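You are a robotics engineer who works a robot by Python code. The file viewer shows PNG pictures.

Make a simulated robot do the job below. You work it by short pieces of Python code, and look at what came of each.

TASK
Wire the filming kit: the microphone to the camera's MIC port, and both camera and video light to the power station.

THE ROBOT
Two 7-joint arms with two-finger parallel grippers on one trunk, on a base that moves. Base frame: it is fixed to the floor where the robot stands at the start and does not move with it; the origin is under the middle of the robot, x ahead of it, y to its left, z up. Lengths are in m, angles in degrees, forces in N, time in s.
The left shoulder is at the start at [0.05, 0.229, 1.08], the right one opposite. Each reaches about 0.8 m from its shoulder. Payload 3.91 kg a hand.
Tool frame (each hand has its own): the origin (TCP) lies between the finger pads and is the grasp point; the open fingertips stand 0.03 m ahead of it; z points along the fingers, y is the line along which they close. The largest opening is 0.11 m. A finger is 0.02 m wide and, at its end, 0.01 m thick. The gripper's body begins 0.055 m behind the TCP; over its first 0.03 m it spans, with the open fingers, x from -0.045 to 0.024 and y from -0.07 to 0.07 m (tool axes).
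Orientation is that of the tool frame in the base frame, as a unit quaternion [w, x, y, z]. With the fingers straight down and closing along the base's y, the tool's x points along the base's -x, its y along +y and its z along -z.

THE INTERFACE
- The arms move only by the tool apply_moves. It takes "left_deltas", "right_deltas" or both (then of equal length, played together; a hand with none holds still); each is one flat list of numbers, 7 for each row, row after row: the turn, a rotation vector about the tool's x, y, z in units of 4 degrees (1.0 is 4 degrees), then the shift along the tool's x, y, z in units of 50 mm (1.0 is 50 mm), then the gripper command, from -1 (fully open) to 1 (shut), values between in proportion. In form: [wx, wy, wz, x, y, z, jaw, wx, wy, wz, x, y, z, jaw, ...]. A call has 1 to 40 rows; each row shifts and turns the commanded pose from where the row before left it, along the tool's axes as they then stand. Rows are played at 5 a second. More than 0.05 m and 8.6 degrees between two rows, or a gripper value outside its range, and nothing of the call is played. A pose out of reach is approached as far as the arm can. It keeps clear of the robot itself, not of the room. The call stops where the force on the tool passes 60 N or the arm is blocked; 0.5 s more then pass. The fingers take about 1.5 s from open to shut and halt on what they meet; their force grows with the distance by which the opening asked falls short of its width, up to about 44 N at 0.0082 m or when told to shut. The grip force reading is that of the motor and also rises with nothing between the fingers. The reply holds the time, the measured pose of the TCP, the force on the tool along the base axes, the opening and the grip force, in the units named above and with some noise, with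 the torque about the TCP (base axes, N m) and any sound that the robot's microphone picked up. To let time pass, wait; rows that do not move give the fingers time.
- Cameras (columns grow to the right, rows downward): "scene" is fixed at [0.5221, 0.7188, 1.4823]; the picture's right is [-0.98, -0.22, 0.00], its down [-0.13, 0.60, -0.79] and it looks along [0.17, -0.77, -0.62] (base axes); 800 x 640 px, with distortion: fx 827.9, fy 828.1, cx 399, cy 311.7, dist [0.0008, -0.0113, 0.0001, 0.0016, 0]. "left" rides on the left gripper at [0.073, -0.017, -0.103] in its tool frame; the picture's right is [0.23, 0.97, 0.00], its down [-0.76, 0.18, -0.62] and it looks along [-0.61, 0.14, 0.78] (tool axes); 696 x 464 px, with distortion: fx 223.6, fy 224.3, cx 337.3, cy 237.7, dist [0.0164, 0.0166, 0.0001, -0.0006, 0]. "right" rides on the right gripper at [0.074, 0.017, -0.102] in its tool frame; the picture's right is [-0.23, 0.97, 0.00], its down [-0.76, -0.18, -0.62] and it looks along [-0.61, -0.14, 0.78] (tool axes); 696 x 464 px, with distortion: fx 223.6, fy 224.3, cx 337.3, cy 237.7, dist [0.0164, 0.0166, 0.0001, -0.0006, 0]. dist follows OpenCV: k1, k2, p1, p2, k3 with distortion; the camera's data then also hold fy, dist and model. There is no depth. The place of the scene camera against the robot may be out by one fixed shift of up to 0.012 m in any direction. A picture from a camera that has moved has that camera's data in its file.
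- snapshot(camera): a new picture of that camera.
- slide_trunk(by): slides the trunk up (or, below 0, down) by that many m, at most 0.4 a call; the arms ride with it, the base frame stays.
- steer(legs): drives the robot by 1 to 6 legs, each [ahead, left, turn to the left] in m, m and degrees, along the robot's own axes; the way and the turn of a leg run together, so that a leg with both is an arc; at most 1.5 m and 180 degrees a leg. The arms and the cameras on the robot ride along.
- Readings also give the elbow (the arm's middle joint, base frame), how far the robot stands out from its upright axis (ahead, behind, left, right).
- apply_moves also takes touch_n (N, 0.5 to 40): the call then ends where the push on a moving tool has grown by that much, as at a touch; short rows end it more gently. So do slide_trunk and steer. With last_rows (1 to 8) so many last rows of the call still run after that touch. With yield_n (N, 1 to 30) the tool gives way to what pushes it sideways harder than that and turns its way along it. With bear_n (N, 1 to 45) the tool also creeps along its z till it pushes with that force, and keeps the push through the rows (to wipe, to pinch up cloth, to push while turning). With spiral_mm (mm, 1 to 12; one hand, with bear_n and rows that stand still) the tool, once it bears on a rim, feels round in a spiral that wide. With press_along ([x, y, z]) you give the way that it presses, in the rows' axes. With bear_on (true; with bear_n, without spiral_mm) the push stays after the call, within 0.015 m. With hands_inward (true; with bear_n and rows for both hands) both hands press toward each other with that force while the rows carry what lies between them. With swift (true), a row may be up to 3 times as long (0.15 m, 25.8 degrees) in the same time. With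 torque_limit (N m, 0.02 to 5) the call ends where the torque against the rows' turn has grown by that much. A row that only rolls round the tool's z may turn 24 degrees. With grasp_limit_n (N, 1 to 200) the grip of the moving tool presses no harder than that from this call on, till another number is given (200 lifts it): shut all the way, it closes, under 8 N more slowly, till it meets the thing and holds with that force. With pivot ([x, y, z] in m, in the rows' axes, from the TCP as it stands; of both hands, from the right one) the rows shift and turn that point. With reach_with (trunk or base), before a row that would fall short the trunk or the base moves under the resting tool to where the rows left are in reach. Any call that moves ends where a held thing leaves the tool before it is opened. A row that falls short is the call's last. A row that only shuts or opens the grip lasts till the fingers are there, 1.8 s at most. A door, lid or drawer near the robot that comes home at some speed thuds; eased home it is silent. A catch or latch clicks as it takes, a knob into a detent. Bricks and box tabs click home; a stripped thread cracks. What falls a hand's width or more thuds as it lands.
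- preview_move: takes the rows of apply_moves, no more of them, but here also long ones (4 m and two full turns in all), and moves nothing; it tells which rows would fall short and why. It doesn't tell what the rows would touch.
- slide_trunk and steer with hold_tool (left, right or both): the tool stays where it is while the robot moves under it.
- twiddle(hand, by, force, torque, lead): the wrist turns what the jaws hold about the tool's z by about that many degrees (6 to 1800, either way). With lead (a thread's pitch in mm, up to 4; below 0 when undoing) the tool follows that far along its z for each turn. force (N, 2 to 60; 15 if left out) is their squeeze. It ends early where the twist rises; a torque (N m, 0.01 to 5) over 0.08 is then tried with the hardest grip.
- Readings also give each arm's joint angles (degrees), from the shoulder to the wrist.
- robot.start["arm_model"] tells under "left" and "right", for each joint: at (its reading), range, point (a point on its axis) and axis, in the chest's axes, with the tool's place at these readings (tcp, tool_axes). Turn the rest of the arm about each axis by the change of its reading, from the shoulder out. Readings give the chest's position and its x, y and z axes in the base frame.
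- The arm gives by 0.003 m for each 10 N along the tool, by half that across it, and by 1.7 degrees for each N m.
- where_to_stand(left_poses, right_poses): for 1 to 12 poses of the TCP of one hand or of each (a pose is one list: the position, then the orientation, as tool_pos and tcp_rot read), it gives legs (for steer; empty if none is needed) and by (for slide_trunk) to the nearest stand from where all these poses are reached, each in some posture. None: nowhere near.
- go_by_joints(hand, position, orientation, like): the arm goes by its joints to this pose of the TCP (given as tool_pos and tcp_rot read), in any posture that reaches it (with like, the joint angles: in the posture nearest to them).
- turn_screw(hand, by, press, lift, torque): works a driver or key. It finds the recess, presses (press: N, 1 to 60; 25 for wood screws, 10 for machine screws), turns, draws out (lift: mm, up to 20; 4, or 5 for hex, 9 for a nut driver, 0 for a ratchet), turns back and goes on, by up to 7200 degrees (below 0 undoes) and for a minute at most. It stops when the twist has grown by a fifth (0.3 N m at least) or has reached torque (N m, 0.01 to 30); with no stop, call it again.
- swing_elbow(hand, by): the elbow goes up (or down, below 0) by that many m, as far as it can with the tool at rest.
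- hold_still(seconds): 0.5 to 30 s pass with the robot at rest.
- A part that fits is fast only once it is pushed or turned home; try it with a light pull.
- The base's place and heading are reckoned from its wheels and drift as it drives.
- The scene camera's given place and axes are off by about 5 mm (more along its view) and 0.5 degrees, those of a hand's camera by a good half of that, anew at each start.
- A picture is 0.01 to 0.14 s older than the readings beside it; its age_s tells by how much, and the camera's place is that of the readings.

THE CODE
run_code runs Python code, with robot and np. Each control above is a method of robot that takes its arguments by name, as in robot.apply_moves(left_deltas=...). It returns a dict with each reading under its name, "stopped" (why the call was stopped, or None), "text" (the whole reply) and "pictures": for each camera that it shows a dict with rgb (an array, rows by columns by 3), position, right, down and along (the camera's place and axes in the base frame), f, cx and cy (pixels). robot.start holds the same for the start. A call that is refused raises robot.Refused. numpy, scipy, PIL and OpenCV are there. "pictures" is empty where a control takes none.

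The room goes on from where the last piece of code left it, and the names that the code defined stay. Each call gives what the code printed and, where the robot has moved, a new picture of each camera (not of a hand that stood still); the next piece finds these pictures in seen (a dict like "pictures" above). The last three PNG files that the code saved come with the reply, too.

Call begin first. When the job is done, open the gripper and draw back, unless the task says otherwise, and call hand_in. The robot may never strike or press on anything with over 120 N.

Request:
begin()

```text
The code runs in /workdir/runs/start0.
t: 0.0
left_tool_pos: [0.3898, 0.1481, 1.0728]
left_tcp_rot: [0.0, -0.001, 1.0, 0.0]
left_wrist_force: [0.0, 1.0, -0.5]
left_torque: [0.03, 0.0, -0.02]
left_grip_width: 0.11
left_gripper_force: 0.2
left_joint angles: [111.8, 40.3, -82.1, 107.4, -66.9, 105.2, -108.5]
left_elbow: [0.2803, 0.4147, 1.1754]
right_tool_pos: [0.3514, -0.2232, 1.123]
right_tcp_rot: [-0.001, 0.001, 1.0, 0.0]
right_wrist_force: [-1.1, -0.8, 0.1]
right_torque: [-0.01, 0.03, -0.02]
right_grip_width: 0.1097
right_gripper_force: 0.1
right_joint angles: [117.1, 52.4, -76.7, 110.3, -59.9, 115.2, -113.2]
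right_elbow: [0.2281, -0.4624, 1.176]
trunk travel left (down, up): [-0.3, 0.203]
robot x, y, heading: [0.0003, 0.0014, 0.0]
stands out: [0.435, 0.295, 0.476, 0.529]
chest position: [0.0, 0.0008, 1.0814]
chest axes: [[1.0, 0.0, 0.0], [0.0, 1.0, 0.0], [0.0, 0.0, 1.0]]
at 0 s; pictures: scene, right, left
```

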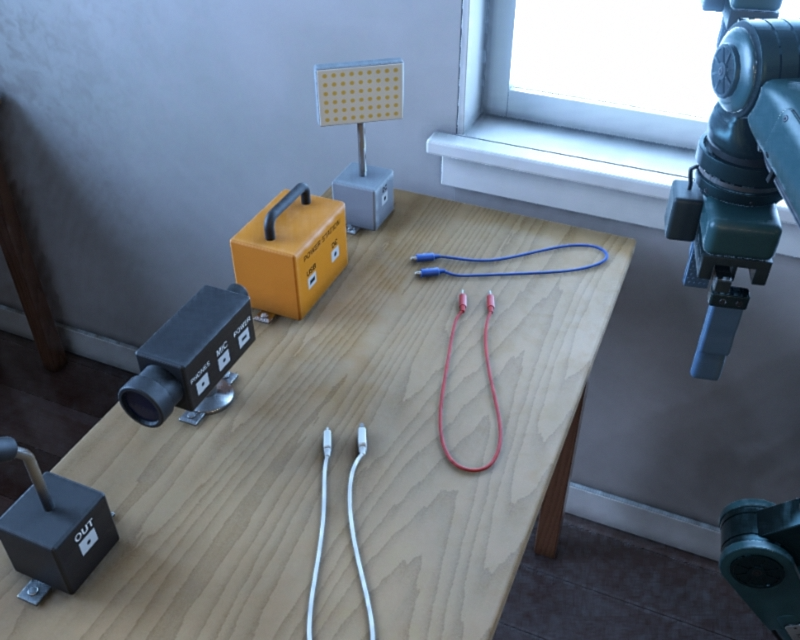

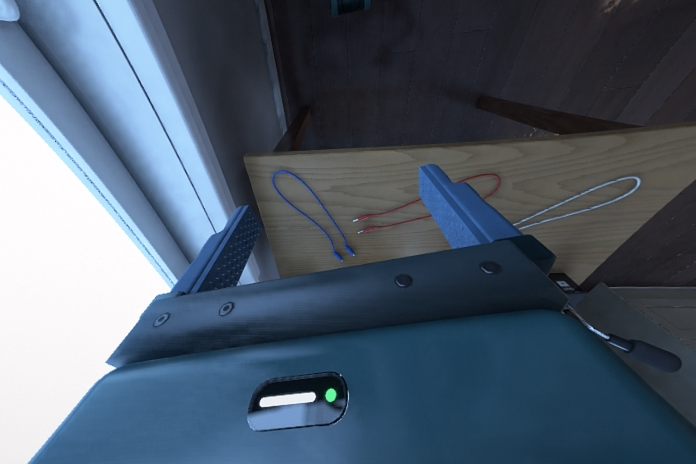

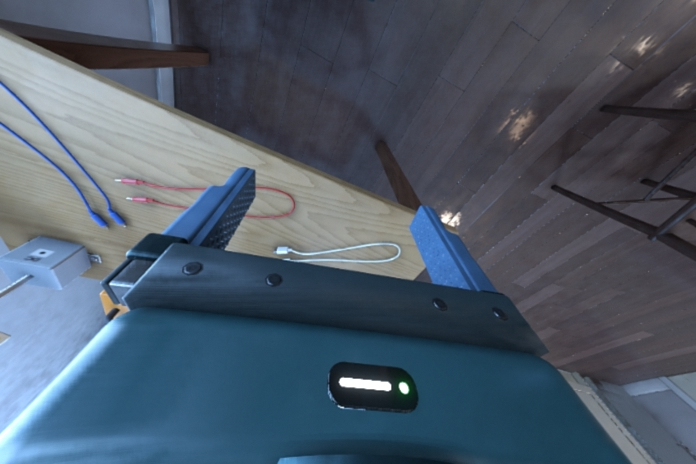

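```python
from PIL import Image
import cv2, json
print(robot.start.keys())
for k,v in robot.start['pictures'].items():
    print(k, {a:(b if a!='rgb' else b.shape) for a,b in v.items()})
print(robot.start['arm_model'])
def crop(img, box, scale, name):
    im=Image.fromarray(img).crop(box)
    im=im.resize((int(im.width*scale),int(im.height*scale)),Image.LANCZOS); im.save(name)
sc=robot.start['pictures']['scene']['rgb']
crop(sc,(210,130,450,340),4,'a.png')
crop(sc,(0,270,280,620),3.2,'b.png')
crop(sc,(290,220,630,500),3.2,'c.png')
```

```text
dict_keys(['stopped', 'text', 't', 'left_tool_pos', 'left_tcp_rot', 'left_wrist_force', 'left_torque', 'left_grip_width', 'left_gripper_force', 'left_joint angles', 'left_elbow', 'right_tool_pos', 'right_tcp_rot', 'right_wrist_force', 'right_torque', 'right_grip_width', 'right_gripper_force', 'right_joint angles', 'right_elbow', 'trunk travel left (down, up)', 'robot x, y, heading', 'stands out', 'chest position', 'chest axes', 'pictures', 'arm_model'])
scene {'position': array([0.5221, 0.7188, 1.4823]), 'right': array([-0.9759, -0.2184,  0.    ]), 'down': array([-0.1345,  0.6013, -0.7876]), 'along': array([ 0.172 , -0.7686, -0.6162]), 'f': 827.9, 'cx': 399.0, 'cy': 311.7, 'fy': 828.1, 'dist': array([ 0.0008, -0.0113,  0.0001,  0.0016,  0.    ]), 'model': 'radial', 'age_s': 0.023, 'rgb': (640, 800, 3)}
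right {'position': array([ 0.2776, -0.2076,  1.2265]), 'right': array([2.266e-01, 9.740e-01, 6.000e-04]), 'down': array([ 0.7617, -0.1775,  0.6232]), 'along': array([ 0.6071, -0.1408, -0.7821]), 'f': 223.6, 'cx': 337.3, 'cy': 237.7, 'fy': 224.3, 'dist': array([ 0.0164,  0.0166,  0.0001, -0.0006,  0.    ]), 'model': 'radial', 'age_s': 0.045, 'rgb': (464, 696, 3)}
left {'position': array([0.3159, 0.1304, 1.1737]), 'right': array([-2.283e-01,  9.736e-01, -5.000e-04]), 'down': array([0.7604, 0.1786, 0.6243]), 'along': array([ 0.608 ,  0.1422, -0.7811]), 'f': 223.6, 'cx': 337.3, 'cy': 237.7, 'fy': 224.3, 'dist': array([ 0.0164,  0.0166,  0.0001, -0.0006,  0.    ]), 'model': 'radial', 'age_s': 0.027, 'rgb': (464, 696, 3)}
{'left': {'at': [111.78, 40.28, -82.13, 107.38, -66.91, 105.25, -108.52], 'range': [[-66.0, 170.0], [-23.0, 147.0], [-147.0, 147.0], [2.0, 144.0], [-164.0, 164.0], [-115.0, 115.0], [-172.0, 172.0]], 'point': [[0.05, 0.1646, 0.0], [0.05, 0.229, 0.0], [0.1159, 0.2891, 0.0263], [0.2805, 0.4143, 0.095], [0.3268, 0.3344, 0.1279], [0.3895, 0.1478, 0.1817], [0.3896, 0.1478, 0.1267]], 'axis': [[0.0, -1.0, 0.0], [-0.371, 0.0, 0.9286], [-0.7084, -0.6465, -0.283], [0.4497, -0.1045, -0.887], [-0.3075, 0.9143, -0.2636], [0.9478, 0.3189, 0.0009], [-0.001, 0.0003, 1.0]], 'slides': [False, False, False, False, False, False, False], 'tcp': [0.3897, 0.1478, -0.0083], 'tool_axes': [[-1.0, -0.0014, -0.001], [-0.0014, 1.0, -0.0003], [0.001, -0.0003, -1.0]]}, 'right': {'at': [117.11, 52.37, -76.67, 110.27, -59.92, 115.16, -113.21], 'range': [[-66.0, 170.0], [-23.0, 147.0], [-147.0, 147.0], [2.0, 144.0], [-164.0, 164.0], [-115.0, 115.0], [-172.0, 172.0]], 'point': [[0.05, -0.1646, 0.0], [0.05, -0.229, 0.0], [0.1006, -0.3026, 0.0259], [0.2301, -0.4626, 0.0974], [0.2786, -0.3935, 0.1473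], [0.3513, -0.2238, 0.2341], [0.3513, -0.2238, 0.1791]], 'axis': [[0.0, -1.0, 0.0], [0.4556, 0.0, -0.8902], [0.5436, -0.7919, 0.2782], [-0.6059, -0.1408, 0.7829], [0.3566, 0.8317, 0.4256], [-0.9191, 0.3941, -0.0002], [0.0003, 0.0003, -1.0]], 'slides': [False, False, False, False, False, False, False], 'tcp': [0.3514, -0.2238, 0.0441], 'tool_axes': [[-1.0, 0.0001, -0.0003], [0.0001, 1.0, 0.0003], [0.0003, 0.0003, -1.0]]}}
at 0 s; pictures: a.png, b.png, c.png
```

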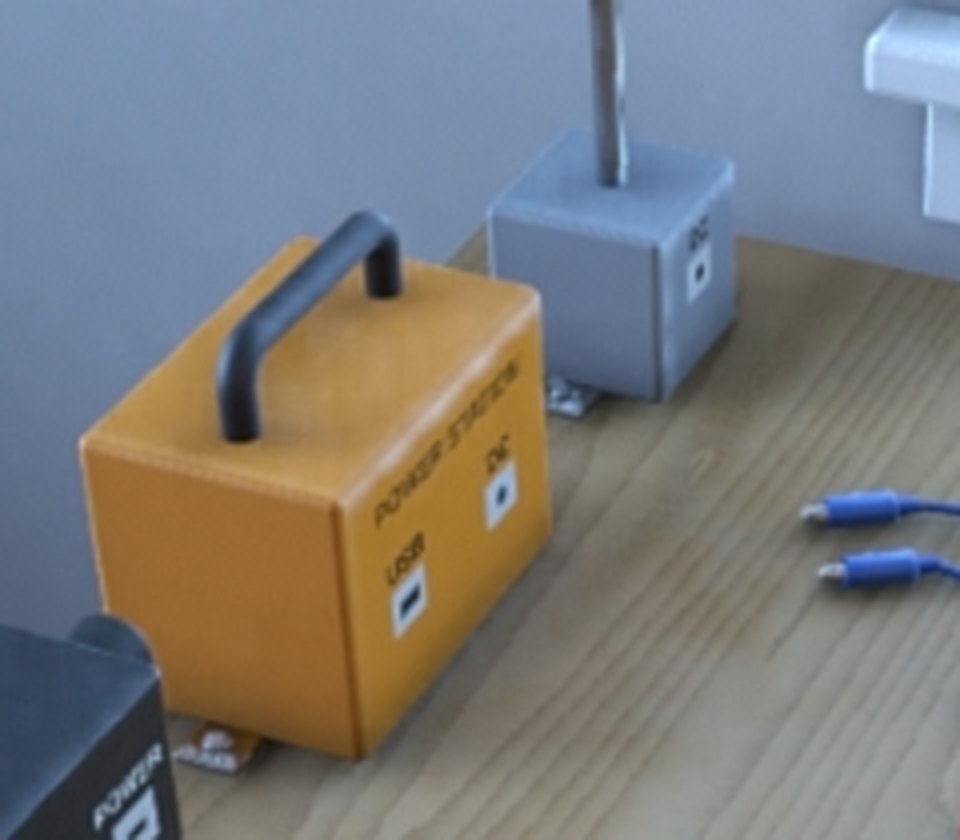

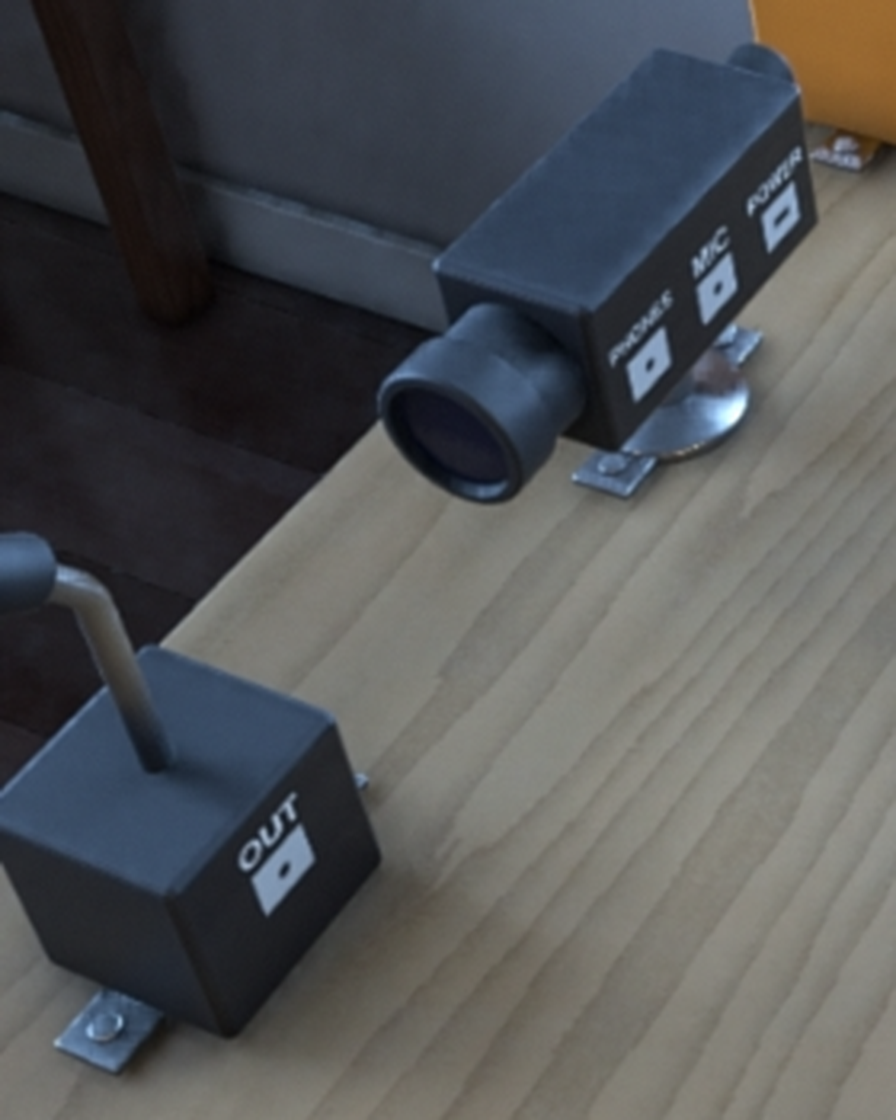

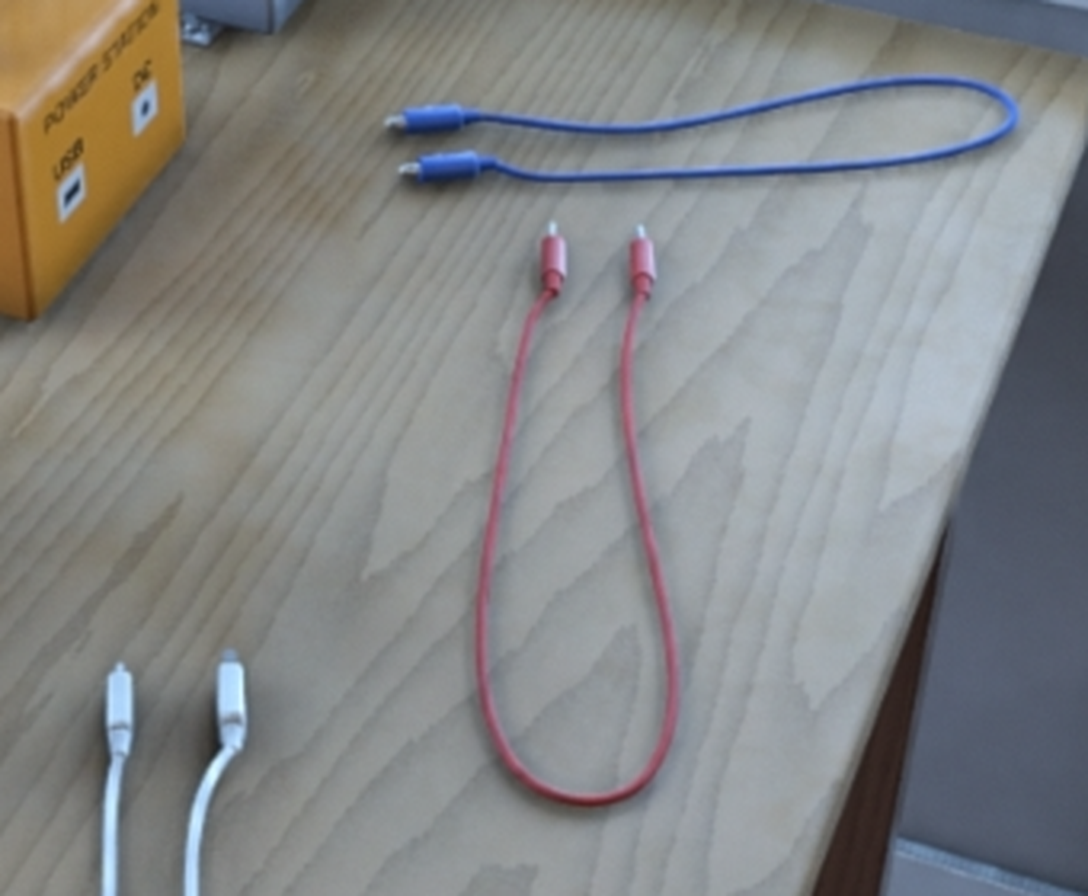

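```python
from scipy.spatial.transform import Rotation as Rot
np.set_printoptions(precision=4, suppress=True, linewidth=160)
def Kof(p): return np.array([[p['f'],0,p['cx']],[0,p['fy'],p['cy']],[0,0,1.]])
def Rc(p):
    M=np.array([p['right'],p['down'],p['along']]).T
    u,s,vt=np.linalg.svd(M); return u@vt
def ray(p,uv):
    n=cv2.undistortPointsIter(np.array([[uv]],float),Kof(p),np.array(p['dist'],float),None,None,(3,100,1e-9))[0,0]
    d=Rc(p)@np.array([n[0],n[1],1.]); return np.array(p['position']),d/np.linalg.norm(d)
def proj(p,X):
    X=np.atleast_2d(X); Xc=(X-np.array(p['position']))@Rc(p)
    uv,_=cv2.projectPoints(Xc.astype(float),np.zeros(3),np.zeros(3),Kof(p),np.array(p['dist'],float))
    return uv[:,0,:].squeeze()
def onz(p,uv,z):
    o,d=ray(p,uv); return o+d*(z-o[2])/d[2]
def tri(obs):
    A=np.zeros((3,3));b=np.zeros(3)
    for p,uv in obs:
        o,d=ray(p,uv); M=np.eye(3)-np.outer(d,d); A+=M;b+=M@o
    X=np.linalg.solve(A,b)
    return X,[np.round(proj(p,X)-np.array(uv),1) for p,uv in obs]
P0=robot.start['pictures']
S,L,R=P0['scene'],P0['left'],P0['right']
print(tri([(S,(424,257)),(R,(338,257)),(L,(97,219))]))
print(tri([(S,(429,272)),(R,(350,251)),(L,(117,219))]))
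print(tri([(S,(463,301)),(R,(368,229)),(L,(143,200))]))
print(tri([(S,(491,302)),(R,(364,217)),(L,(132,182))]))
print(tri([(S,(635,239)),(R,(245,155))]))
crop(L['rgb'],(0,130,440,330),2.8,'a.png')
crop(R['rgb'],(230,120,696,400),2.6,'b.png')
```

```text
(array([ 0.7086, -0.3076,  0.764 ]), [array([2.7, 4.5]), array([-0.7,  1. ]), array([-1.2,  2.1])])
(array([ 0.6945, -0.2685,  0.7655]), [array([1.9, 4.5]), array([-0.2,  1.5]), array([-2. ,  0.8])])
(array([ 0.6331, -0.2081,  0.7639]), [array([2.3, 6.1]), array([0.2, 1.9]), array([-3.6,  0.6])])
(array([ 0.5934, -0.2129,  0.7659]), [array([2.8, 5.7]), array([0. , 2.2]), array([-3.2,  0.5])])
(array([ 0.3925, -0.427 ,  0.7682]), [array([4.5, 3.1]), array([0.1, 4.4])])
at 0 s; pictures: a.png, b.png
```

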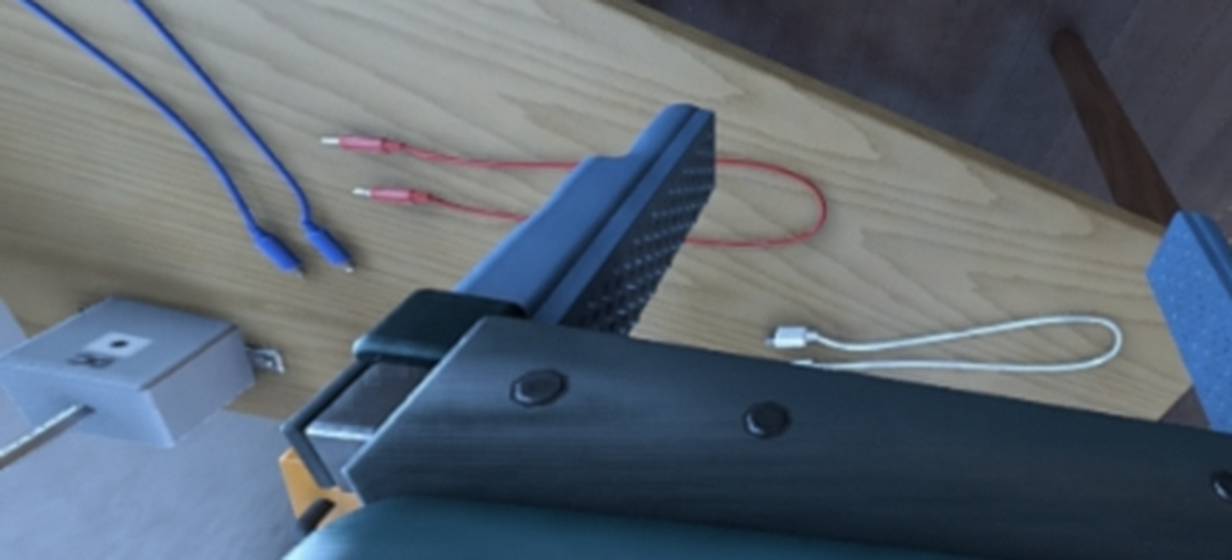

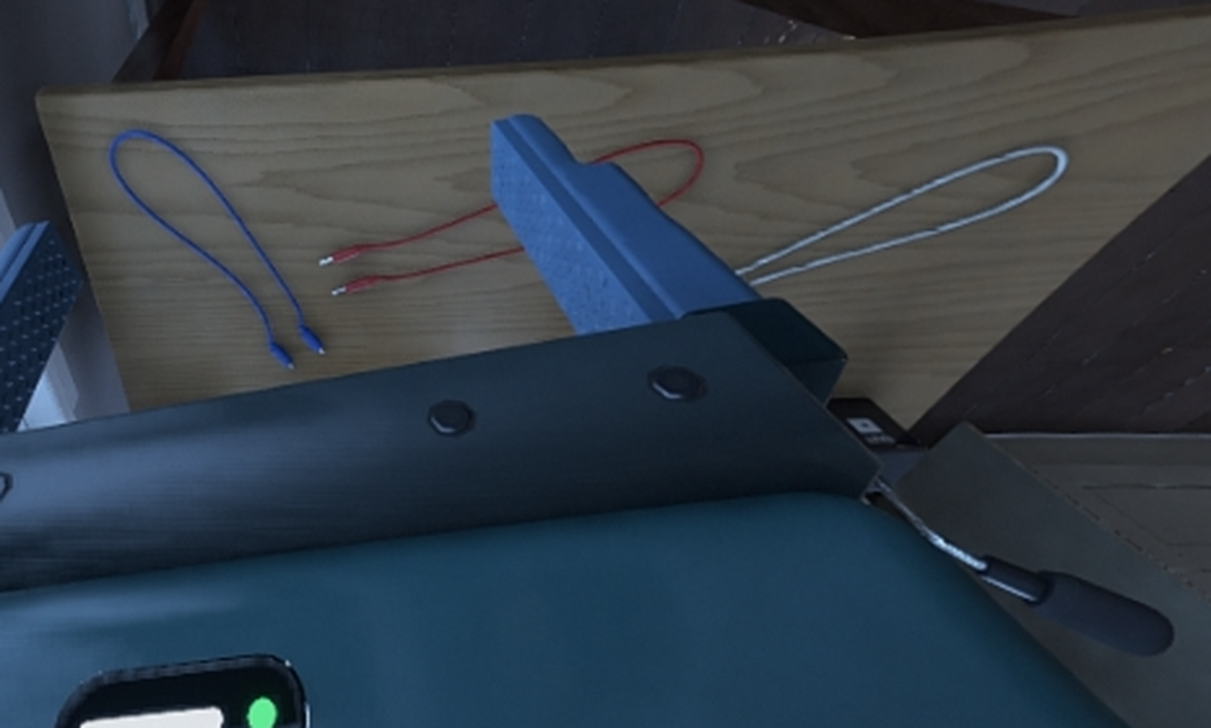

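```python
zt=0.758
pts={'corner near right':(635,239),'near edge':(493,638),'far edge':(50,467),'far edge2':(250,305),'far right':(396,190),
'light fl':(375,230),'light fr':(394,209),'ps fl':(300,320),'ps fr':(348,263),'mic fl':(72,593),'mic fr':(119,538),'mic back':(16,572),
'cam base':(214,398),'w1':(327,441),'w2':(362,439),'red loop':(472,470),'blue loop':(607,255)}
for k,v in pts.items(): print(k,onz(S,v,zt))
def onplane(p,uv,P,n):
    o,d=ray(p,uv); return o+d*((np.array(P)-o)@n)/(d@n)
def face(a,b,ports):
    A=onz(S,a,zt);B=onz(S,b,zt); t=(B-A)/np.linalg.norm(B-A); n=np.cross(t,[0,0,1]); print('n',n,np.degrees(np.arctan2(-n[1],-n[0])),'len',np.linalg.norm(B-A))
    for k,uv in ports.items(): print(k,onplane(S,uv,A,n))
face((375,230),(394,209),{'dc':(385,198),'top':(375,191)})
face((300,320),(348,263),{'usb':(312,280),'dc':(335.5,253.5),'top':(295,256)})
face((72,593),(119,538),{'out':(89,541.5),'top':(53,549)})
```

```text
corner near right [ 0.3977 -0.4509  0.758 ]
near edge [0.5287 0.2838 0.758 ]
far edge [1.0521 0.1848 0.758 ]
far edge2 [ 0.9365 -0.1532  0.758 ]
far right [ 0.8048 -0.5204  0.758 ]
light fl [ 0.8094 -0.3863  0.758 ]
light fr [ 0.7939 -0.4572  0.758 ]
ps fl [ 0.8557 -0.1359  0.758 ]
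ps fr [ 0.8272 -0.286   0.758 ]
mic fl [0.9422 0.3277 0.758 ]
mic fr [0.9279 0.2572 0.758 ]
mic back [1.0103 0.3184 0.758 ]
cam base [0.9124 0.0373 0.758 ]
w1 [0.7533 0.0763 0.758 ]
w2 [0.7136 0.0641 0.758 ]
red loop [0.5791 0.0831 0.758 ]
blue loop [ 0.4401 -0.3948  0.758 ]
n [-0.977  0.213  0.   ] -12.300029725709502 len 0.07252119023199306
dc [ 0.8012 -0.4239  0.7973]
top [ 0.8088 -0.3891  0.8288]
n [-0.9825  0.1863  0.    ] -10.737369020952304 len 0.1527262116192096
usb [ 0.848  -0.1766  0.7997]
dc [ 0.8343 -0.2484  0.7992]
top [ 0.8552 -0.1384  0.8647]
n [-0.9801  0.1984  0.    ] -11.441886933881388 len 0.07192054790545205
out [0.9347 0.2909 0.7944]
top [0.9422 0.328  0.8299]
at 0 s; pictures: none, as the robot has not moved
```

```python
th=np.radians(-10.7); U=np.array([np.cos(th),np.sin(th),0]); V=np.array([-np.sin(th),np.cos(th),0]); Z=np.array([0,0,1.])
def uvz(X): return np.array([X@U,X@V,X[2]])
def W(u,v,z): return u*U+v*V+z*Z
crop(R['rgb'],(0,0,460,330),2.5,'a.png')
crop(sc,(400,0,800,640),1.8,'b.png')
st=dict(robot.start)
def q2R(q): return Rot.from_quat([q[1],q[2],q[3],q[0]]).as_matrix()
def R2q(M):
    x,y,z,w=Rot.from_matrix(M).as_quat(); return [float(w),float(x),float(y),float(z)]
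def pose(h): return np.array(st[h+'_tool_pos'],float), q2R(st[h+'_tcp_rot'])
def ori(yaw,tilt,roll=0):
    # yaw: heading (deg, base) of tool -x; tilt: fingers lean toward that heading
    R0=np.diag([-1.,1,-1])
    return Rot.from_euler('z',yaw,degrees=True).as_matrix()@Rot.from_euler('x',roll,degrees=True).as_matrix()@Rot.from_euler('y',-tilt,degrees=True).as_matrix()@R0
print(ori(0,30))
for y in (0.06,0.1,0.14):
    print([onplane(S,p,[0,y,0],np.array([0,1.,0])) for p in [(720,540),(750,560),(745,500)]])
print(ray(R,(350,12)))
poses=[list(W(0.83,-0.27,0.82))+R2q(ori(-10.7,30)),list(W(0.83,-0.02,0.82))+R2q(ori(-10.7,30))]
posesl=[list(W(0.83,0.456,0.82))+R2q(ori(-10.7,30)),list(W(0.83,0.15,0.86))+R2q(ori(-10.7,30))]
print(robot.where_to_stand(left_poses=posesl,right_poses=poses))
```

```text
[[-0.866  0.     0.5  ]
 [ 0.     1.     0.   ]
 [-0.5    0.    -0.866]]
[array([0.2895, 0.06  , 0.684 ]), array([0.2499, 0.06  , 0.6578]), array([0.2801, 0.06  , 0.7579])]
[array([0.3036, 0.1   , 0.7324]), array([0.2665, 0.1   , 0.7078]), array([0.2948, 0.1   , 0.8019])]
[array([0.3177, 0.14  , 0.7809]), array([0.283 , 0.14  , 0.7579]), array([0.3095, 0.14  , 0.8459])]
(array([ 0.2776, -0.2076,  1.2265]), array([-0.0887,  0.0621, -0.9941]))
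{'stopped': None, 'text': 'legs: [[0.3, 0.0, 0.0]]\nby: -0.1', 'legs': [[0.3, 0.0, 0.0]], 'by': -0.1, 'pictures': {}}
at 0 s; pictures: scene, a.png, b.png
```

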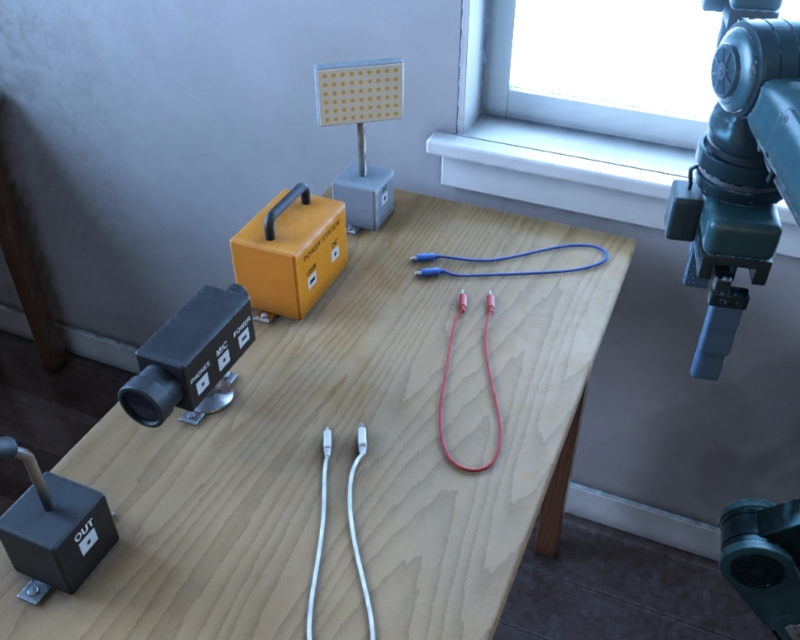

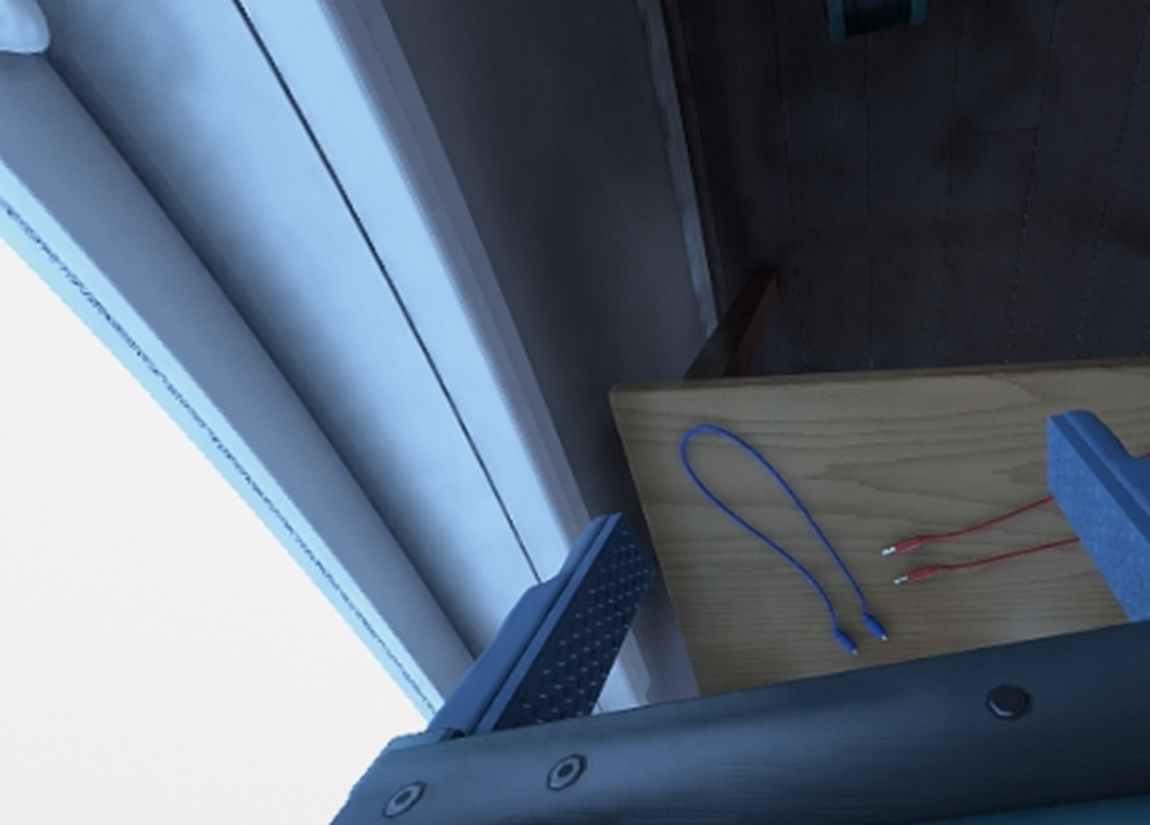

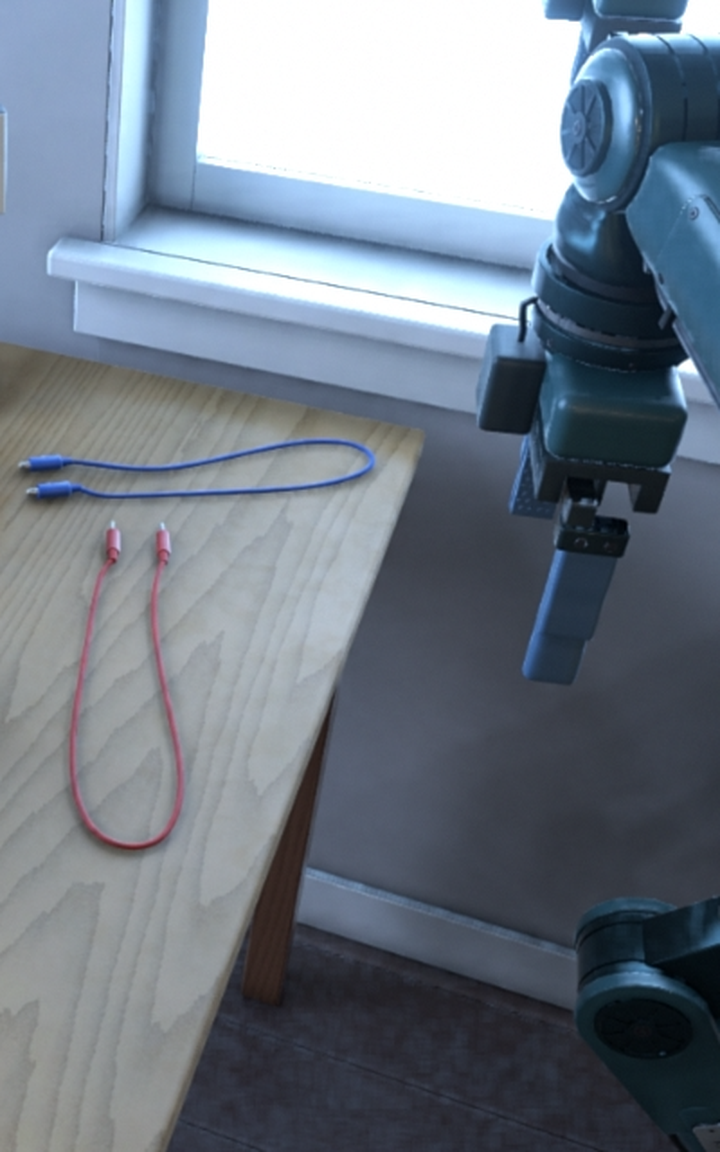

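```python
for p in [(575,514),(715,558)]: print('skirting',uvz(onz(S,p,0.0)))
print('sill corner',tri([(S,(428,141)),(R,(258,278))]))
for p in [(427,145),(668,185)]: print('sill',[uvz(onplane(S,p,V*v,V)) for v in (-0.5,-0.55)])
tp,tR=pose('left')
for p in [(665,235),(673,182),(690,240),(690,376),(717,379),(699,340),(697,255),(780,262)]:
    print(p,(onplane(S,p,[0,0.148,0],np.array([0,1.,0]))-tp)@tR,(onplane(S,p,[0,0.148+0.06,0],np.array([0,1.,0]))-tp)@tR)
print(uvz(np.array(st['right_elbow'])))
print('mic',tri([(S,(25,455)),(R,(596,332))]))
```

```text
skirting [ 0.4845 -0.4237  0.    ]
skirting [ 0.1867 -0.4275  0.    ]
sill corner (array([ 0.7406, -0.5631,  0.8044]), [array([ 9.4, 17.6]), array([-2.8, 11.7])])
sill [array([ 0.8849, -0.5   ,  0.7811]), array([ 0.9043, -0.55  ,  0.7542])]
sill [array([ 0.4505, -0.5   ,  0.7936]), array([ 0.4532, -0.55  ,  0.7672])]
(665, 235) [-0.0502 -0.0002 -0.0627] [-0.059   0.0598 -0.0992]
(673, 182) [-0.0533 -0.0002 -0.1085] [-0.0617  0.0598 -0.1402]
(690, 240) [-0.0313 -0.0002 -0.0608] [-0.042   0.0598 -0.0975]
(690, 376) [-0.003  -0.0001  0.0746] [-0.0167  0.0599  0.0237]
(717, 379) [ 0.0191 -0.0001  0.0736] [0.003  0.0599 0.0229]
(699, 340) [-0.0042 -0.0001  0.0343] [-0.0178  0.0599 -0.0123]
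(697, 255) [-0.0234 -0.0001 -0.0481] [-0.035   0.0598 -0.0861]
(780, 262) [ 0.0369 -0.     -0.0506] [ 0.019   0.0599 -0.0884]
[ 0.31  -0.412  1.176]
mic (array([0.9622, 0.2967, 0.916 ]), [array([2.2, 3.5]), array([0. , 1.6])])
at 0 s; pictures: none, as the robot has not moved
```

```python
for p in [(553,187),(603,108),(643,181),(610,203),(377,143)]: print(p,uvz(onz(L,p,0.0)))
print('corner',uvz(onz(L,(458,229),zt)))
def upd(r):
    for k,v in r.items():
        if k!='pictures': st[k]=v
    return r
def brief(h=None):
    for hh in ([h] if h else ['left','right']):
        p,M=pose(hh)
        print(hh,'uvz',uvz(p),'F',st[hh+'_wrist_force'],'w',st[hh+'_grip_width'],'gf',st[hh+'_gripper_force'],'elb',uvz(np.array(st[hh+'_elbow'])),'q',st[hh+'_joint angles'])
    print('t',st['t'],'stopped',st['stopped'])
```

```text
(553, 187) [0.3294 1.5166 0.    ]
(603, 108) [0.0033 1.341  0.    ]
(643, 181) [0.1423 1.8846 0.    ]
(610, 203) [0.2808 1.8885 0.    ]
(377, 143) [0.5099 0.503  0.    ]
corner [0.4544 0.5642 0.758 ]
at 0 s; pictures: none, as the robot has not moved
```

```python
r=upd(robot.steer(legs=[[0.03,0.11,0],[0,0,-10.7],[0.135,0,0]]))
print(r['text'])
```

```text
t: 3.5
left_tool_pos: [0.5769, 0.1565, 1.0712]
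left_tcp_rot: [0.0, 0.094, 0.996, 0.0]
left_wrist_force: [-0.1, -0.4, -0.7]
left_torque: [0.01, 0.04, 0.01]
left_grip_width: 0.11
left_gripper_force: 0.1
left_joint angles: [111.8, 40.3, -82.1, 107.4, -66.9, 105.2, -108.5]
left_elbow: [0.5196, 0.4399, 1.174]
right_tool_pos: [0.4689, -0.2019, 1.1243]
right_tcp_rot: [0.001, 0.095, 0.996, 0.001]
right_wrist_force: [0.3, 0.5, 1.5]
right_torque: [0.03, -0.01, -0.02]
right_grip_width: 0.1097
right_gripper_force: 0.1
right_joint angles: [117.1, 52.4, -76.7, 110.3, -59.9, 115.2, -113.2]
right_elbow: [0.3044, -0.4125, 1.1779]
trunk travel left (down, up): [-0.3, 0.203]
robot x, y, heading: [0.1664, 0.0827, -10.8]
stands out: [0.435, 0.295, 0.476, 0.529]
chest position: [0.1654, 0.0835, 1.0797]
chest axes: [[0.9822, -0.188, -0.0002], [0.188, 0.9822, 0.0], [0.0002, -0.0001, 1.0]]
at 4 s; pictures: scene, right, left
```

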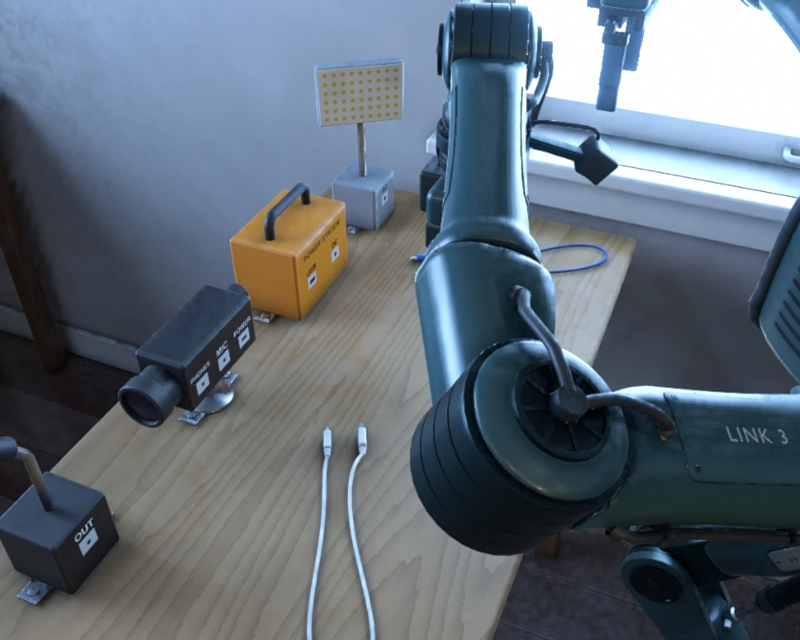

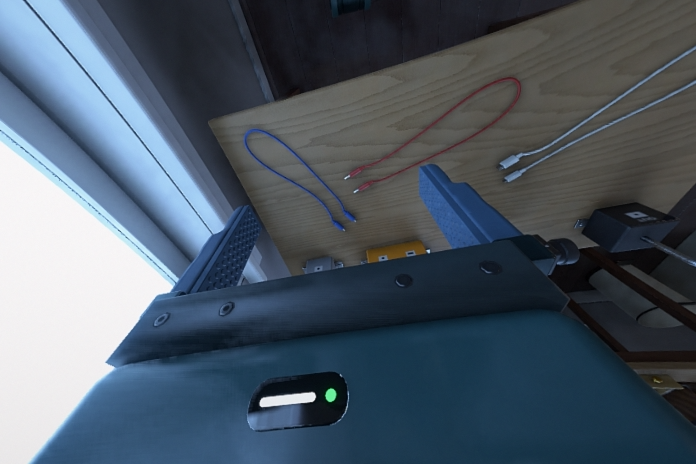

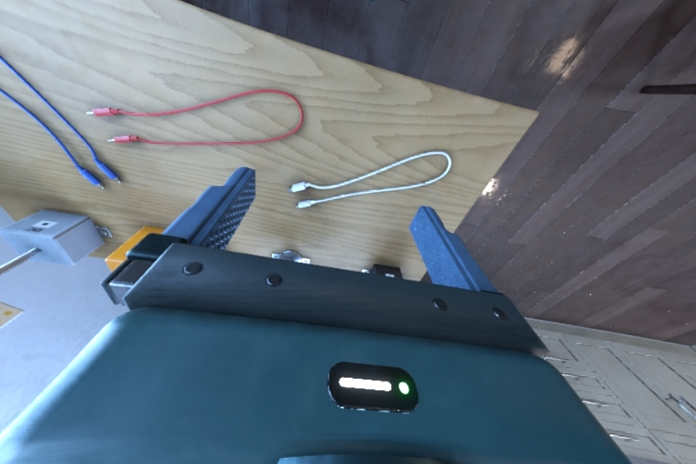

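```python
JAW={'left':-1.0,'right':-1.0}
def jaw_for(w): return float(np.clip(1-2*w/0.11,-1,1))
def mkrows(p0,R0,way,jaw,step=0.035,ang=6.5,ease=True):
    rows=[];p,M=p0.copy(),R0.copy()
    for (p1,R1) in way:
        rv=Rot.from_matrix(M.T@R1).as_rotvec()
        n=max(1,int(np.ceil(np.linalg.norm(p1-p)/step)),int(np.ceil(np.degrees(np.linalg.norm(rv))/ang)))
        pa,Ma=p.copy(),M.copy()
        for i in range(1,n+1):
            s=i/n
            pn=pa+(p1-pa)*s; Mn=Ma@Rot.from_rotvec(rv*s).as_matrix()
            w=np.degrees(Rot.from_matrix(M.T@Mn).as_rotvec())/4; d=M.T@(pn-p)/0.05
            rows.append([*map(float,w),*map(float,d),float(jaw)]); p,M=pn,Mn
    return rows
def play(h,rows,**kw):
    r=None
    for i in range(0,len(rows),40):
        r=upd(robot.apply_moves(**{h+'_deltas':[x for row in rows[i:i+40] for x in row]},**kw))
        if r['stopped']: print('STOPPED',r['stopped']); break
    return r
def prev(h,way):
    p,M=pose(h); rows=mkrows(p,M,way,JAW[h],step=0.049,ang=8.5)
    print(robot.preview_move(**{h+'_deltas':[x for row in rows[:40] for x in row]})['text'])
def go(h,p1,R1=None,jaw=None,step=0.035,ang=6.5,via=(),hold=0,**kw):
    p,M=pose(h)
    if R1 is None: R1=M
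    if jaw is not None: JAW[h]=jaw
    rows=mkrows(p,M,list(via)+[(np.array(p1,float),R1)],JAW[h],step,ang)+[[0,0,0,0,0,0,JAW[h]]]*hold
    r=play(h,rows,**kw)
    p,M=pose(h)
    print(h,'err mm',np.round(uvz(p-p1)*1000,1),'deg',np.round(np.degrees(Rot.from_matrix(M@R1.T).as_rotvec()),2))
    return r
Y0=-10.7
prev('right',[(W(0.66,-0.17,0.93),ori(Y0,25))])
r=go('right',W(0.66,-0.17,0.93),ori(Y0,25)); print(r['text'])
```

```text
every row is in reach
right err mm [-0.2  1.4 -0.8] deg [0.05 0.3  0.01]
t: 5.7
left_tool_pos: [0.5774, 0.1566, 1.0713]
left_tcp_rot: [0.001, 0.094, 0.996, -0.001]
left_wrist_force: [0.0, -0.4, -0.1]
left_torque: [0.03, 0.01, -0.01]
left_grip_width: 0.11
left_gripper_force: 0.1
left_joint angles: [111.8, 40.3, -82.1, 107.3, -66.9, 105.3, -108.5]
left_elbow: [0.5189, 0.4419, 1.1735]
right_tool_pos: [0.617, -0.2882, 0.9292]
right_tcp_rot: [0.213, 0.091, 0.973, -0.02]
right_wrist_force: [-1.0, 0.0, 0.8]
right_torque: [0.0, -0.03, -0.02]
right_grip_width: 0.1097
right_gripper_force: 0.1
right_joint angles: [97.6, 60.8, -95.1, 108.9, -104.8, 73.9, -129.5]
right_elbow: [0.2862, -0.4348, 1.098]
right joints allow a turn about the tool's z of: [300.0, -40.0]
trunk travel left (down, up): [-0.3, 0.203]
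robot x, y, heading: [0.1702, 0.0826, -10.7]
stands out: [0.534, 0.295, 0.476, 0.554]
chest position: [0.1658, 0.0835, 1.0794]
chest axes: [[0.9822, -0.188, 0.0], [0.188, 0.9822, 0.0], [0.0, 0.0, 1.0]]
at 6 s; pictures: scene, right
```

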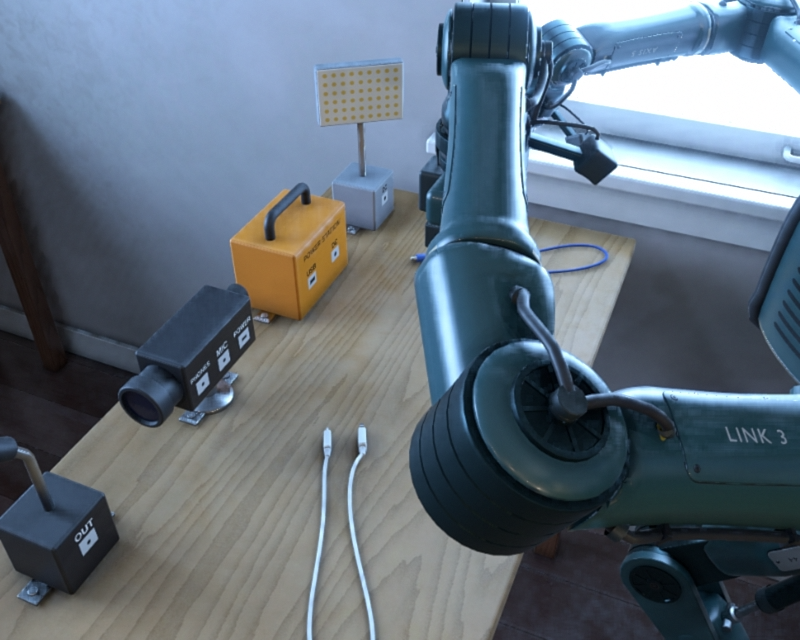

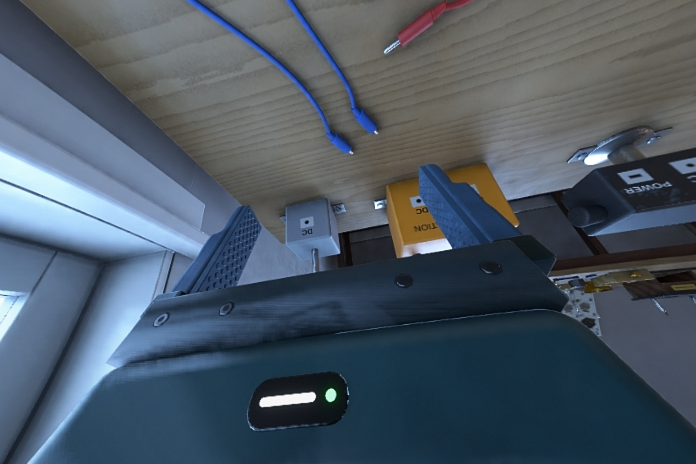

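```python
PICS={}
def snap(cam,name=None):
    r=robot.snapshot(camera=cam); p=dict(r['pictures'][cam]); 
    if cam!='scene':
        try: p['tp'],p['tR']=np.array(r[cam+'_tool_pos']),q2R(r[cam+'_tcp_rot'])
        except KeyError: p['tp'],p['tR']=pose(cam)
    p['cam']=cam
    if name: PICS[name]=p
    return p
def show(p,c,half,scale,name,grid=10,marks=(),gamma=1.0):
    if np.isscalar(half): half=(half,half)
    x0,y0=int(round(c[0]))-half[0],int(round(c[1]))-half[1]
    img=p['rgb']
    if gamma!=1: img=(255*(img/255.)**gamma).astype(np.uint8)
    im=Image.fromarray(img).crop((x0,y0,x0+2*half[0],y0+2*half[1])).resize((2*half[0]*scale,2*half[1]*scale),Image.BICUBIC)
    a=np.array(im)
    for x in range((x0//grid+1)*grid,x0+2*half[0],grid):
        X=int((x-x0+0.5)*scale); cv2.line(a,(X,0),(X,8),(255,255,0),1); cv2.putText(a,str(x),(X-12,20),0,0.38,(255,255,0),1,cv2.LINE_AA)
    for y in range((y0//grid+1)*grid,y0+2*half[1],grid):
        Y=int((y-y0+0.5)*scale); cv2.line(a,(0,Y),(8,Y),(255,255,0),1); cv2.putText(a,str(y),(10,Y+4),0,0.38,(255,255,0),1,cv2.LINE_AA)
    for m in marks:
        X,Y=int((m[0]-x0+0.5)*scale),int((m[1]-y0+0.5)*scale); cv2.drawMarker(a,(X,Y),(0,255,0),cv2.MARKER_CROSS,9,1)
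    if name: Image.fromarray(a).save(name)
    print(name,'origin',(x0,y0),'scale',scale)
    return a
p=snap('right','r1'); print({k:v for k,v in p.items() if k!='rgb'})
print(robot.snapshot(camera='right').keys())
tgt=(W(0.70,0.21,0.87),ori(-85,20))
prev('left',[tgt])
```

```text
{'position': array([ 0.5114, -0.2513,  0.9921]), 'right': array([0.3849, 0.918 , 0.0954]), 'down': array([ 0.3898, -0.2555,  0.8848]), 'along': array([ 0.8366, -0.3033, -0.4562]), 'f': 223.6, 'cx': 337.3, 'cy': 237.7, 'fy': 224.3, 'dist': array([ 0.0164,  0.0166,  0.0001, -0.0006,  0.    ]), 'model': 'radial', 'age_s': 0.016, 'tp': array([ 0.617 , -0.2882,  0.9292]), 'tR': array([[-0.8928,  0.1855,  0.4105],
       [ 0.1684,  0.9827, -0.0776],
       [-0.4178, -0.0002, -0.9085]]), 'cam': 'right'}
dict_keys(['stopped', 'text', 'taken', 'pictures'])
left hand would fall short: row 7, 8, 9 (row 7: joint 7 at its end (1 is at the shoulder); short by 0.022 m and 6.0 degrees; another posture of the arm reaches the last pose; with reach_with the robot looks for a place from which the rows are in reach)
at 6 s; pictures: scene
```

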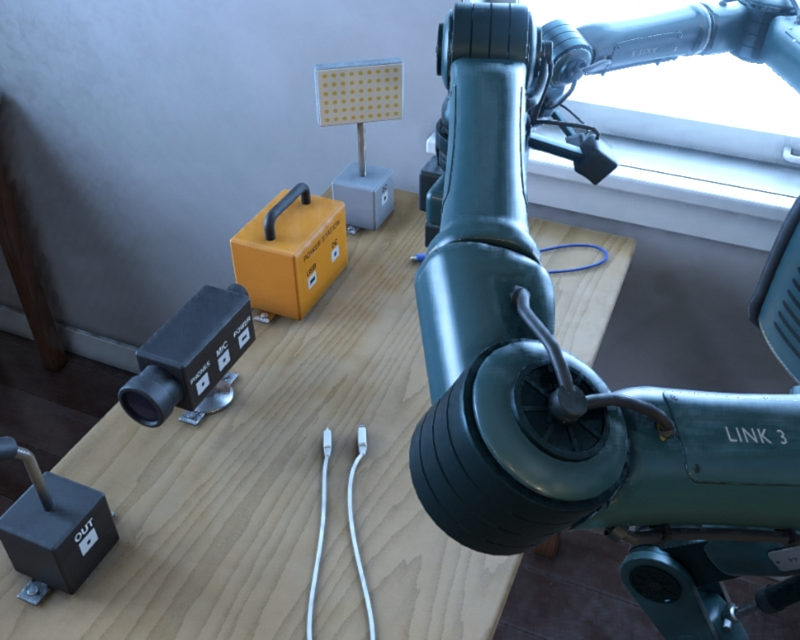

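```python
tg=(W(0.74,-0.15,0.85),ori(Y0,30))
prev('right',[tg])
r=go('right',*tg); brief('right')
p=snap('right','r2')
show(p,(350,170),(150,110),4,'a.png',grid=20);
```

```text
every row is in reach
right err mm [-0.9  0.4  0.3] deg [-0.13 -0.38 -0.02]
right uvz [ 0.7391 -0.1496  0.8503] F [1.1, -0.7, 0.2] w 0.1097 gf 0.1 elb [ 0.4145 -0.3384  1.0642] q [87.1, 49.0, -97.8, 92.1, -116.1, 59.4, -128.2]
t 7.2 stopped None
a.png origin (200, 60) scale 4
at 7 s; pictures: scene, right, a.png
```

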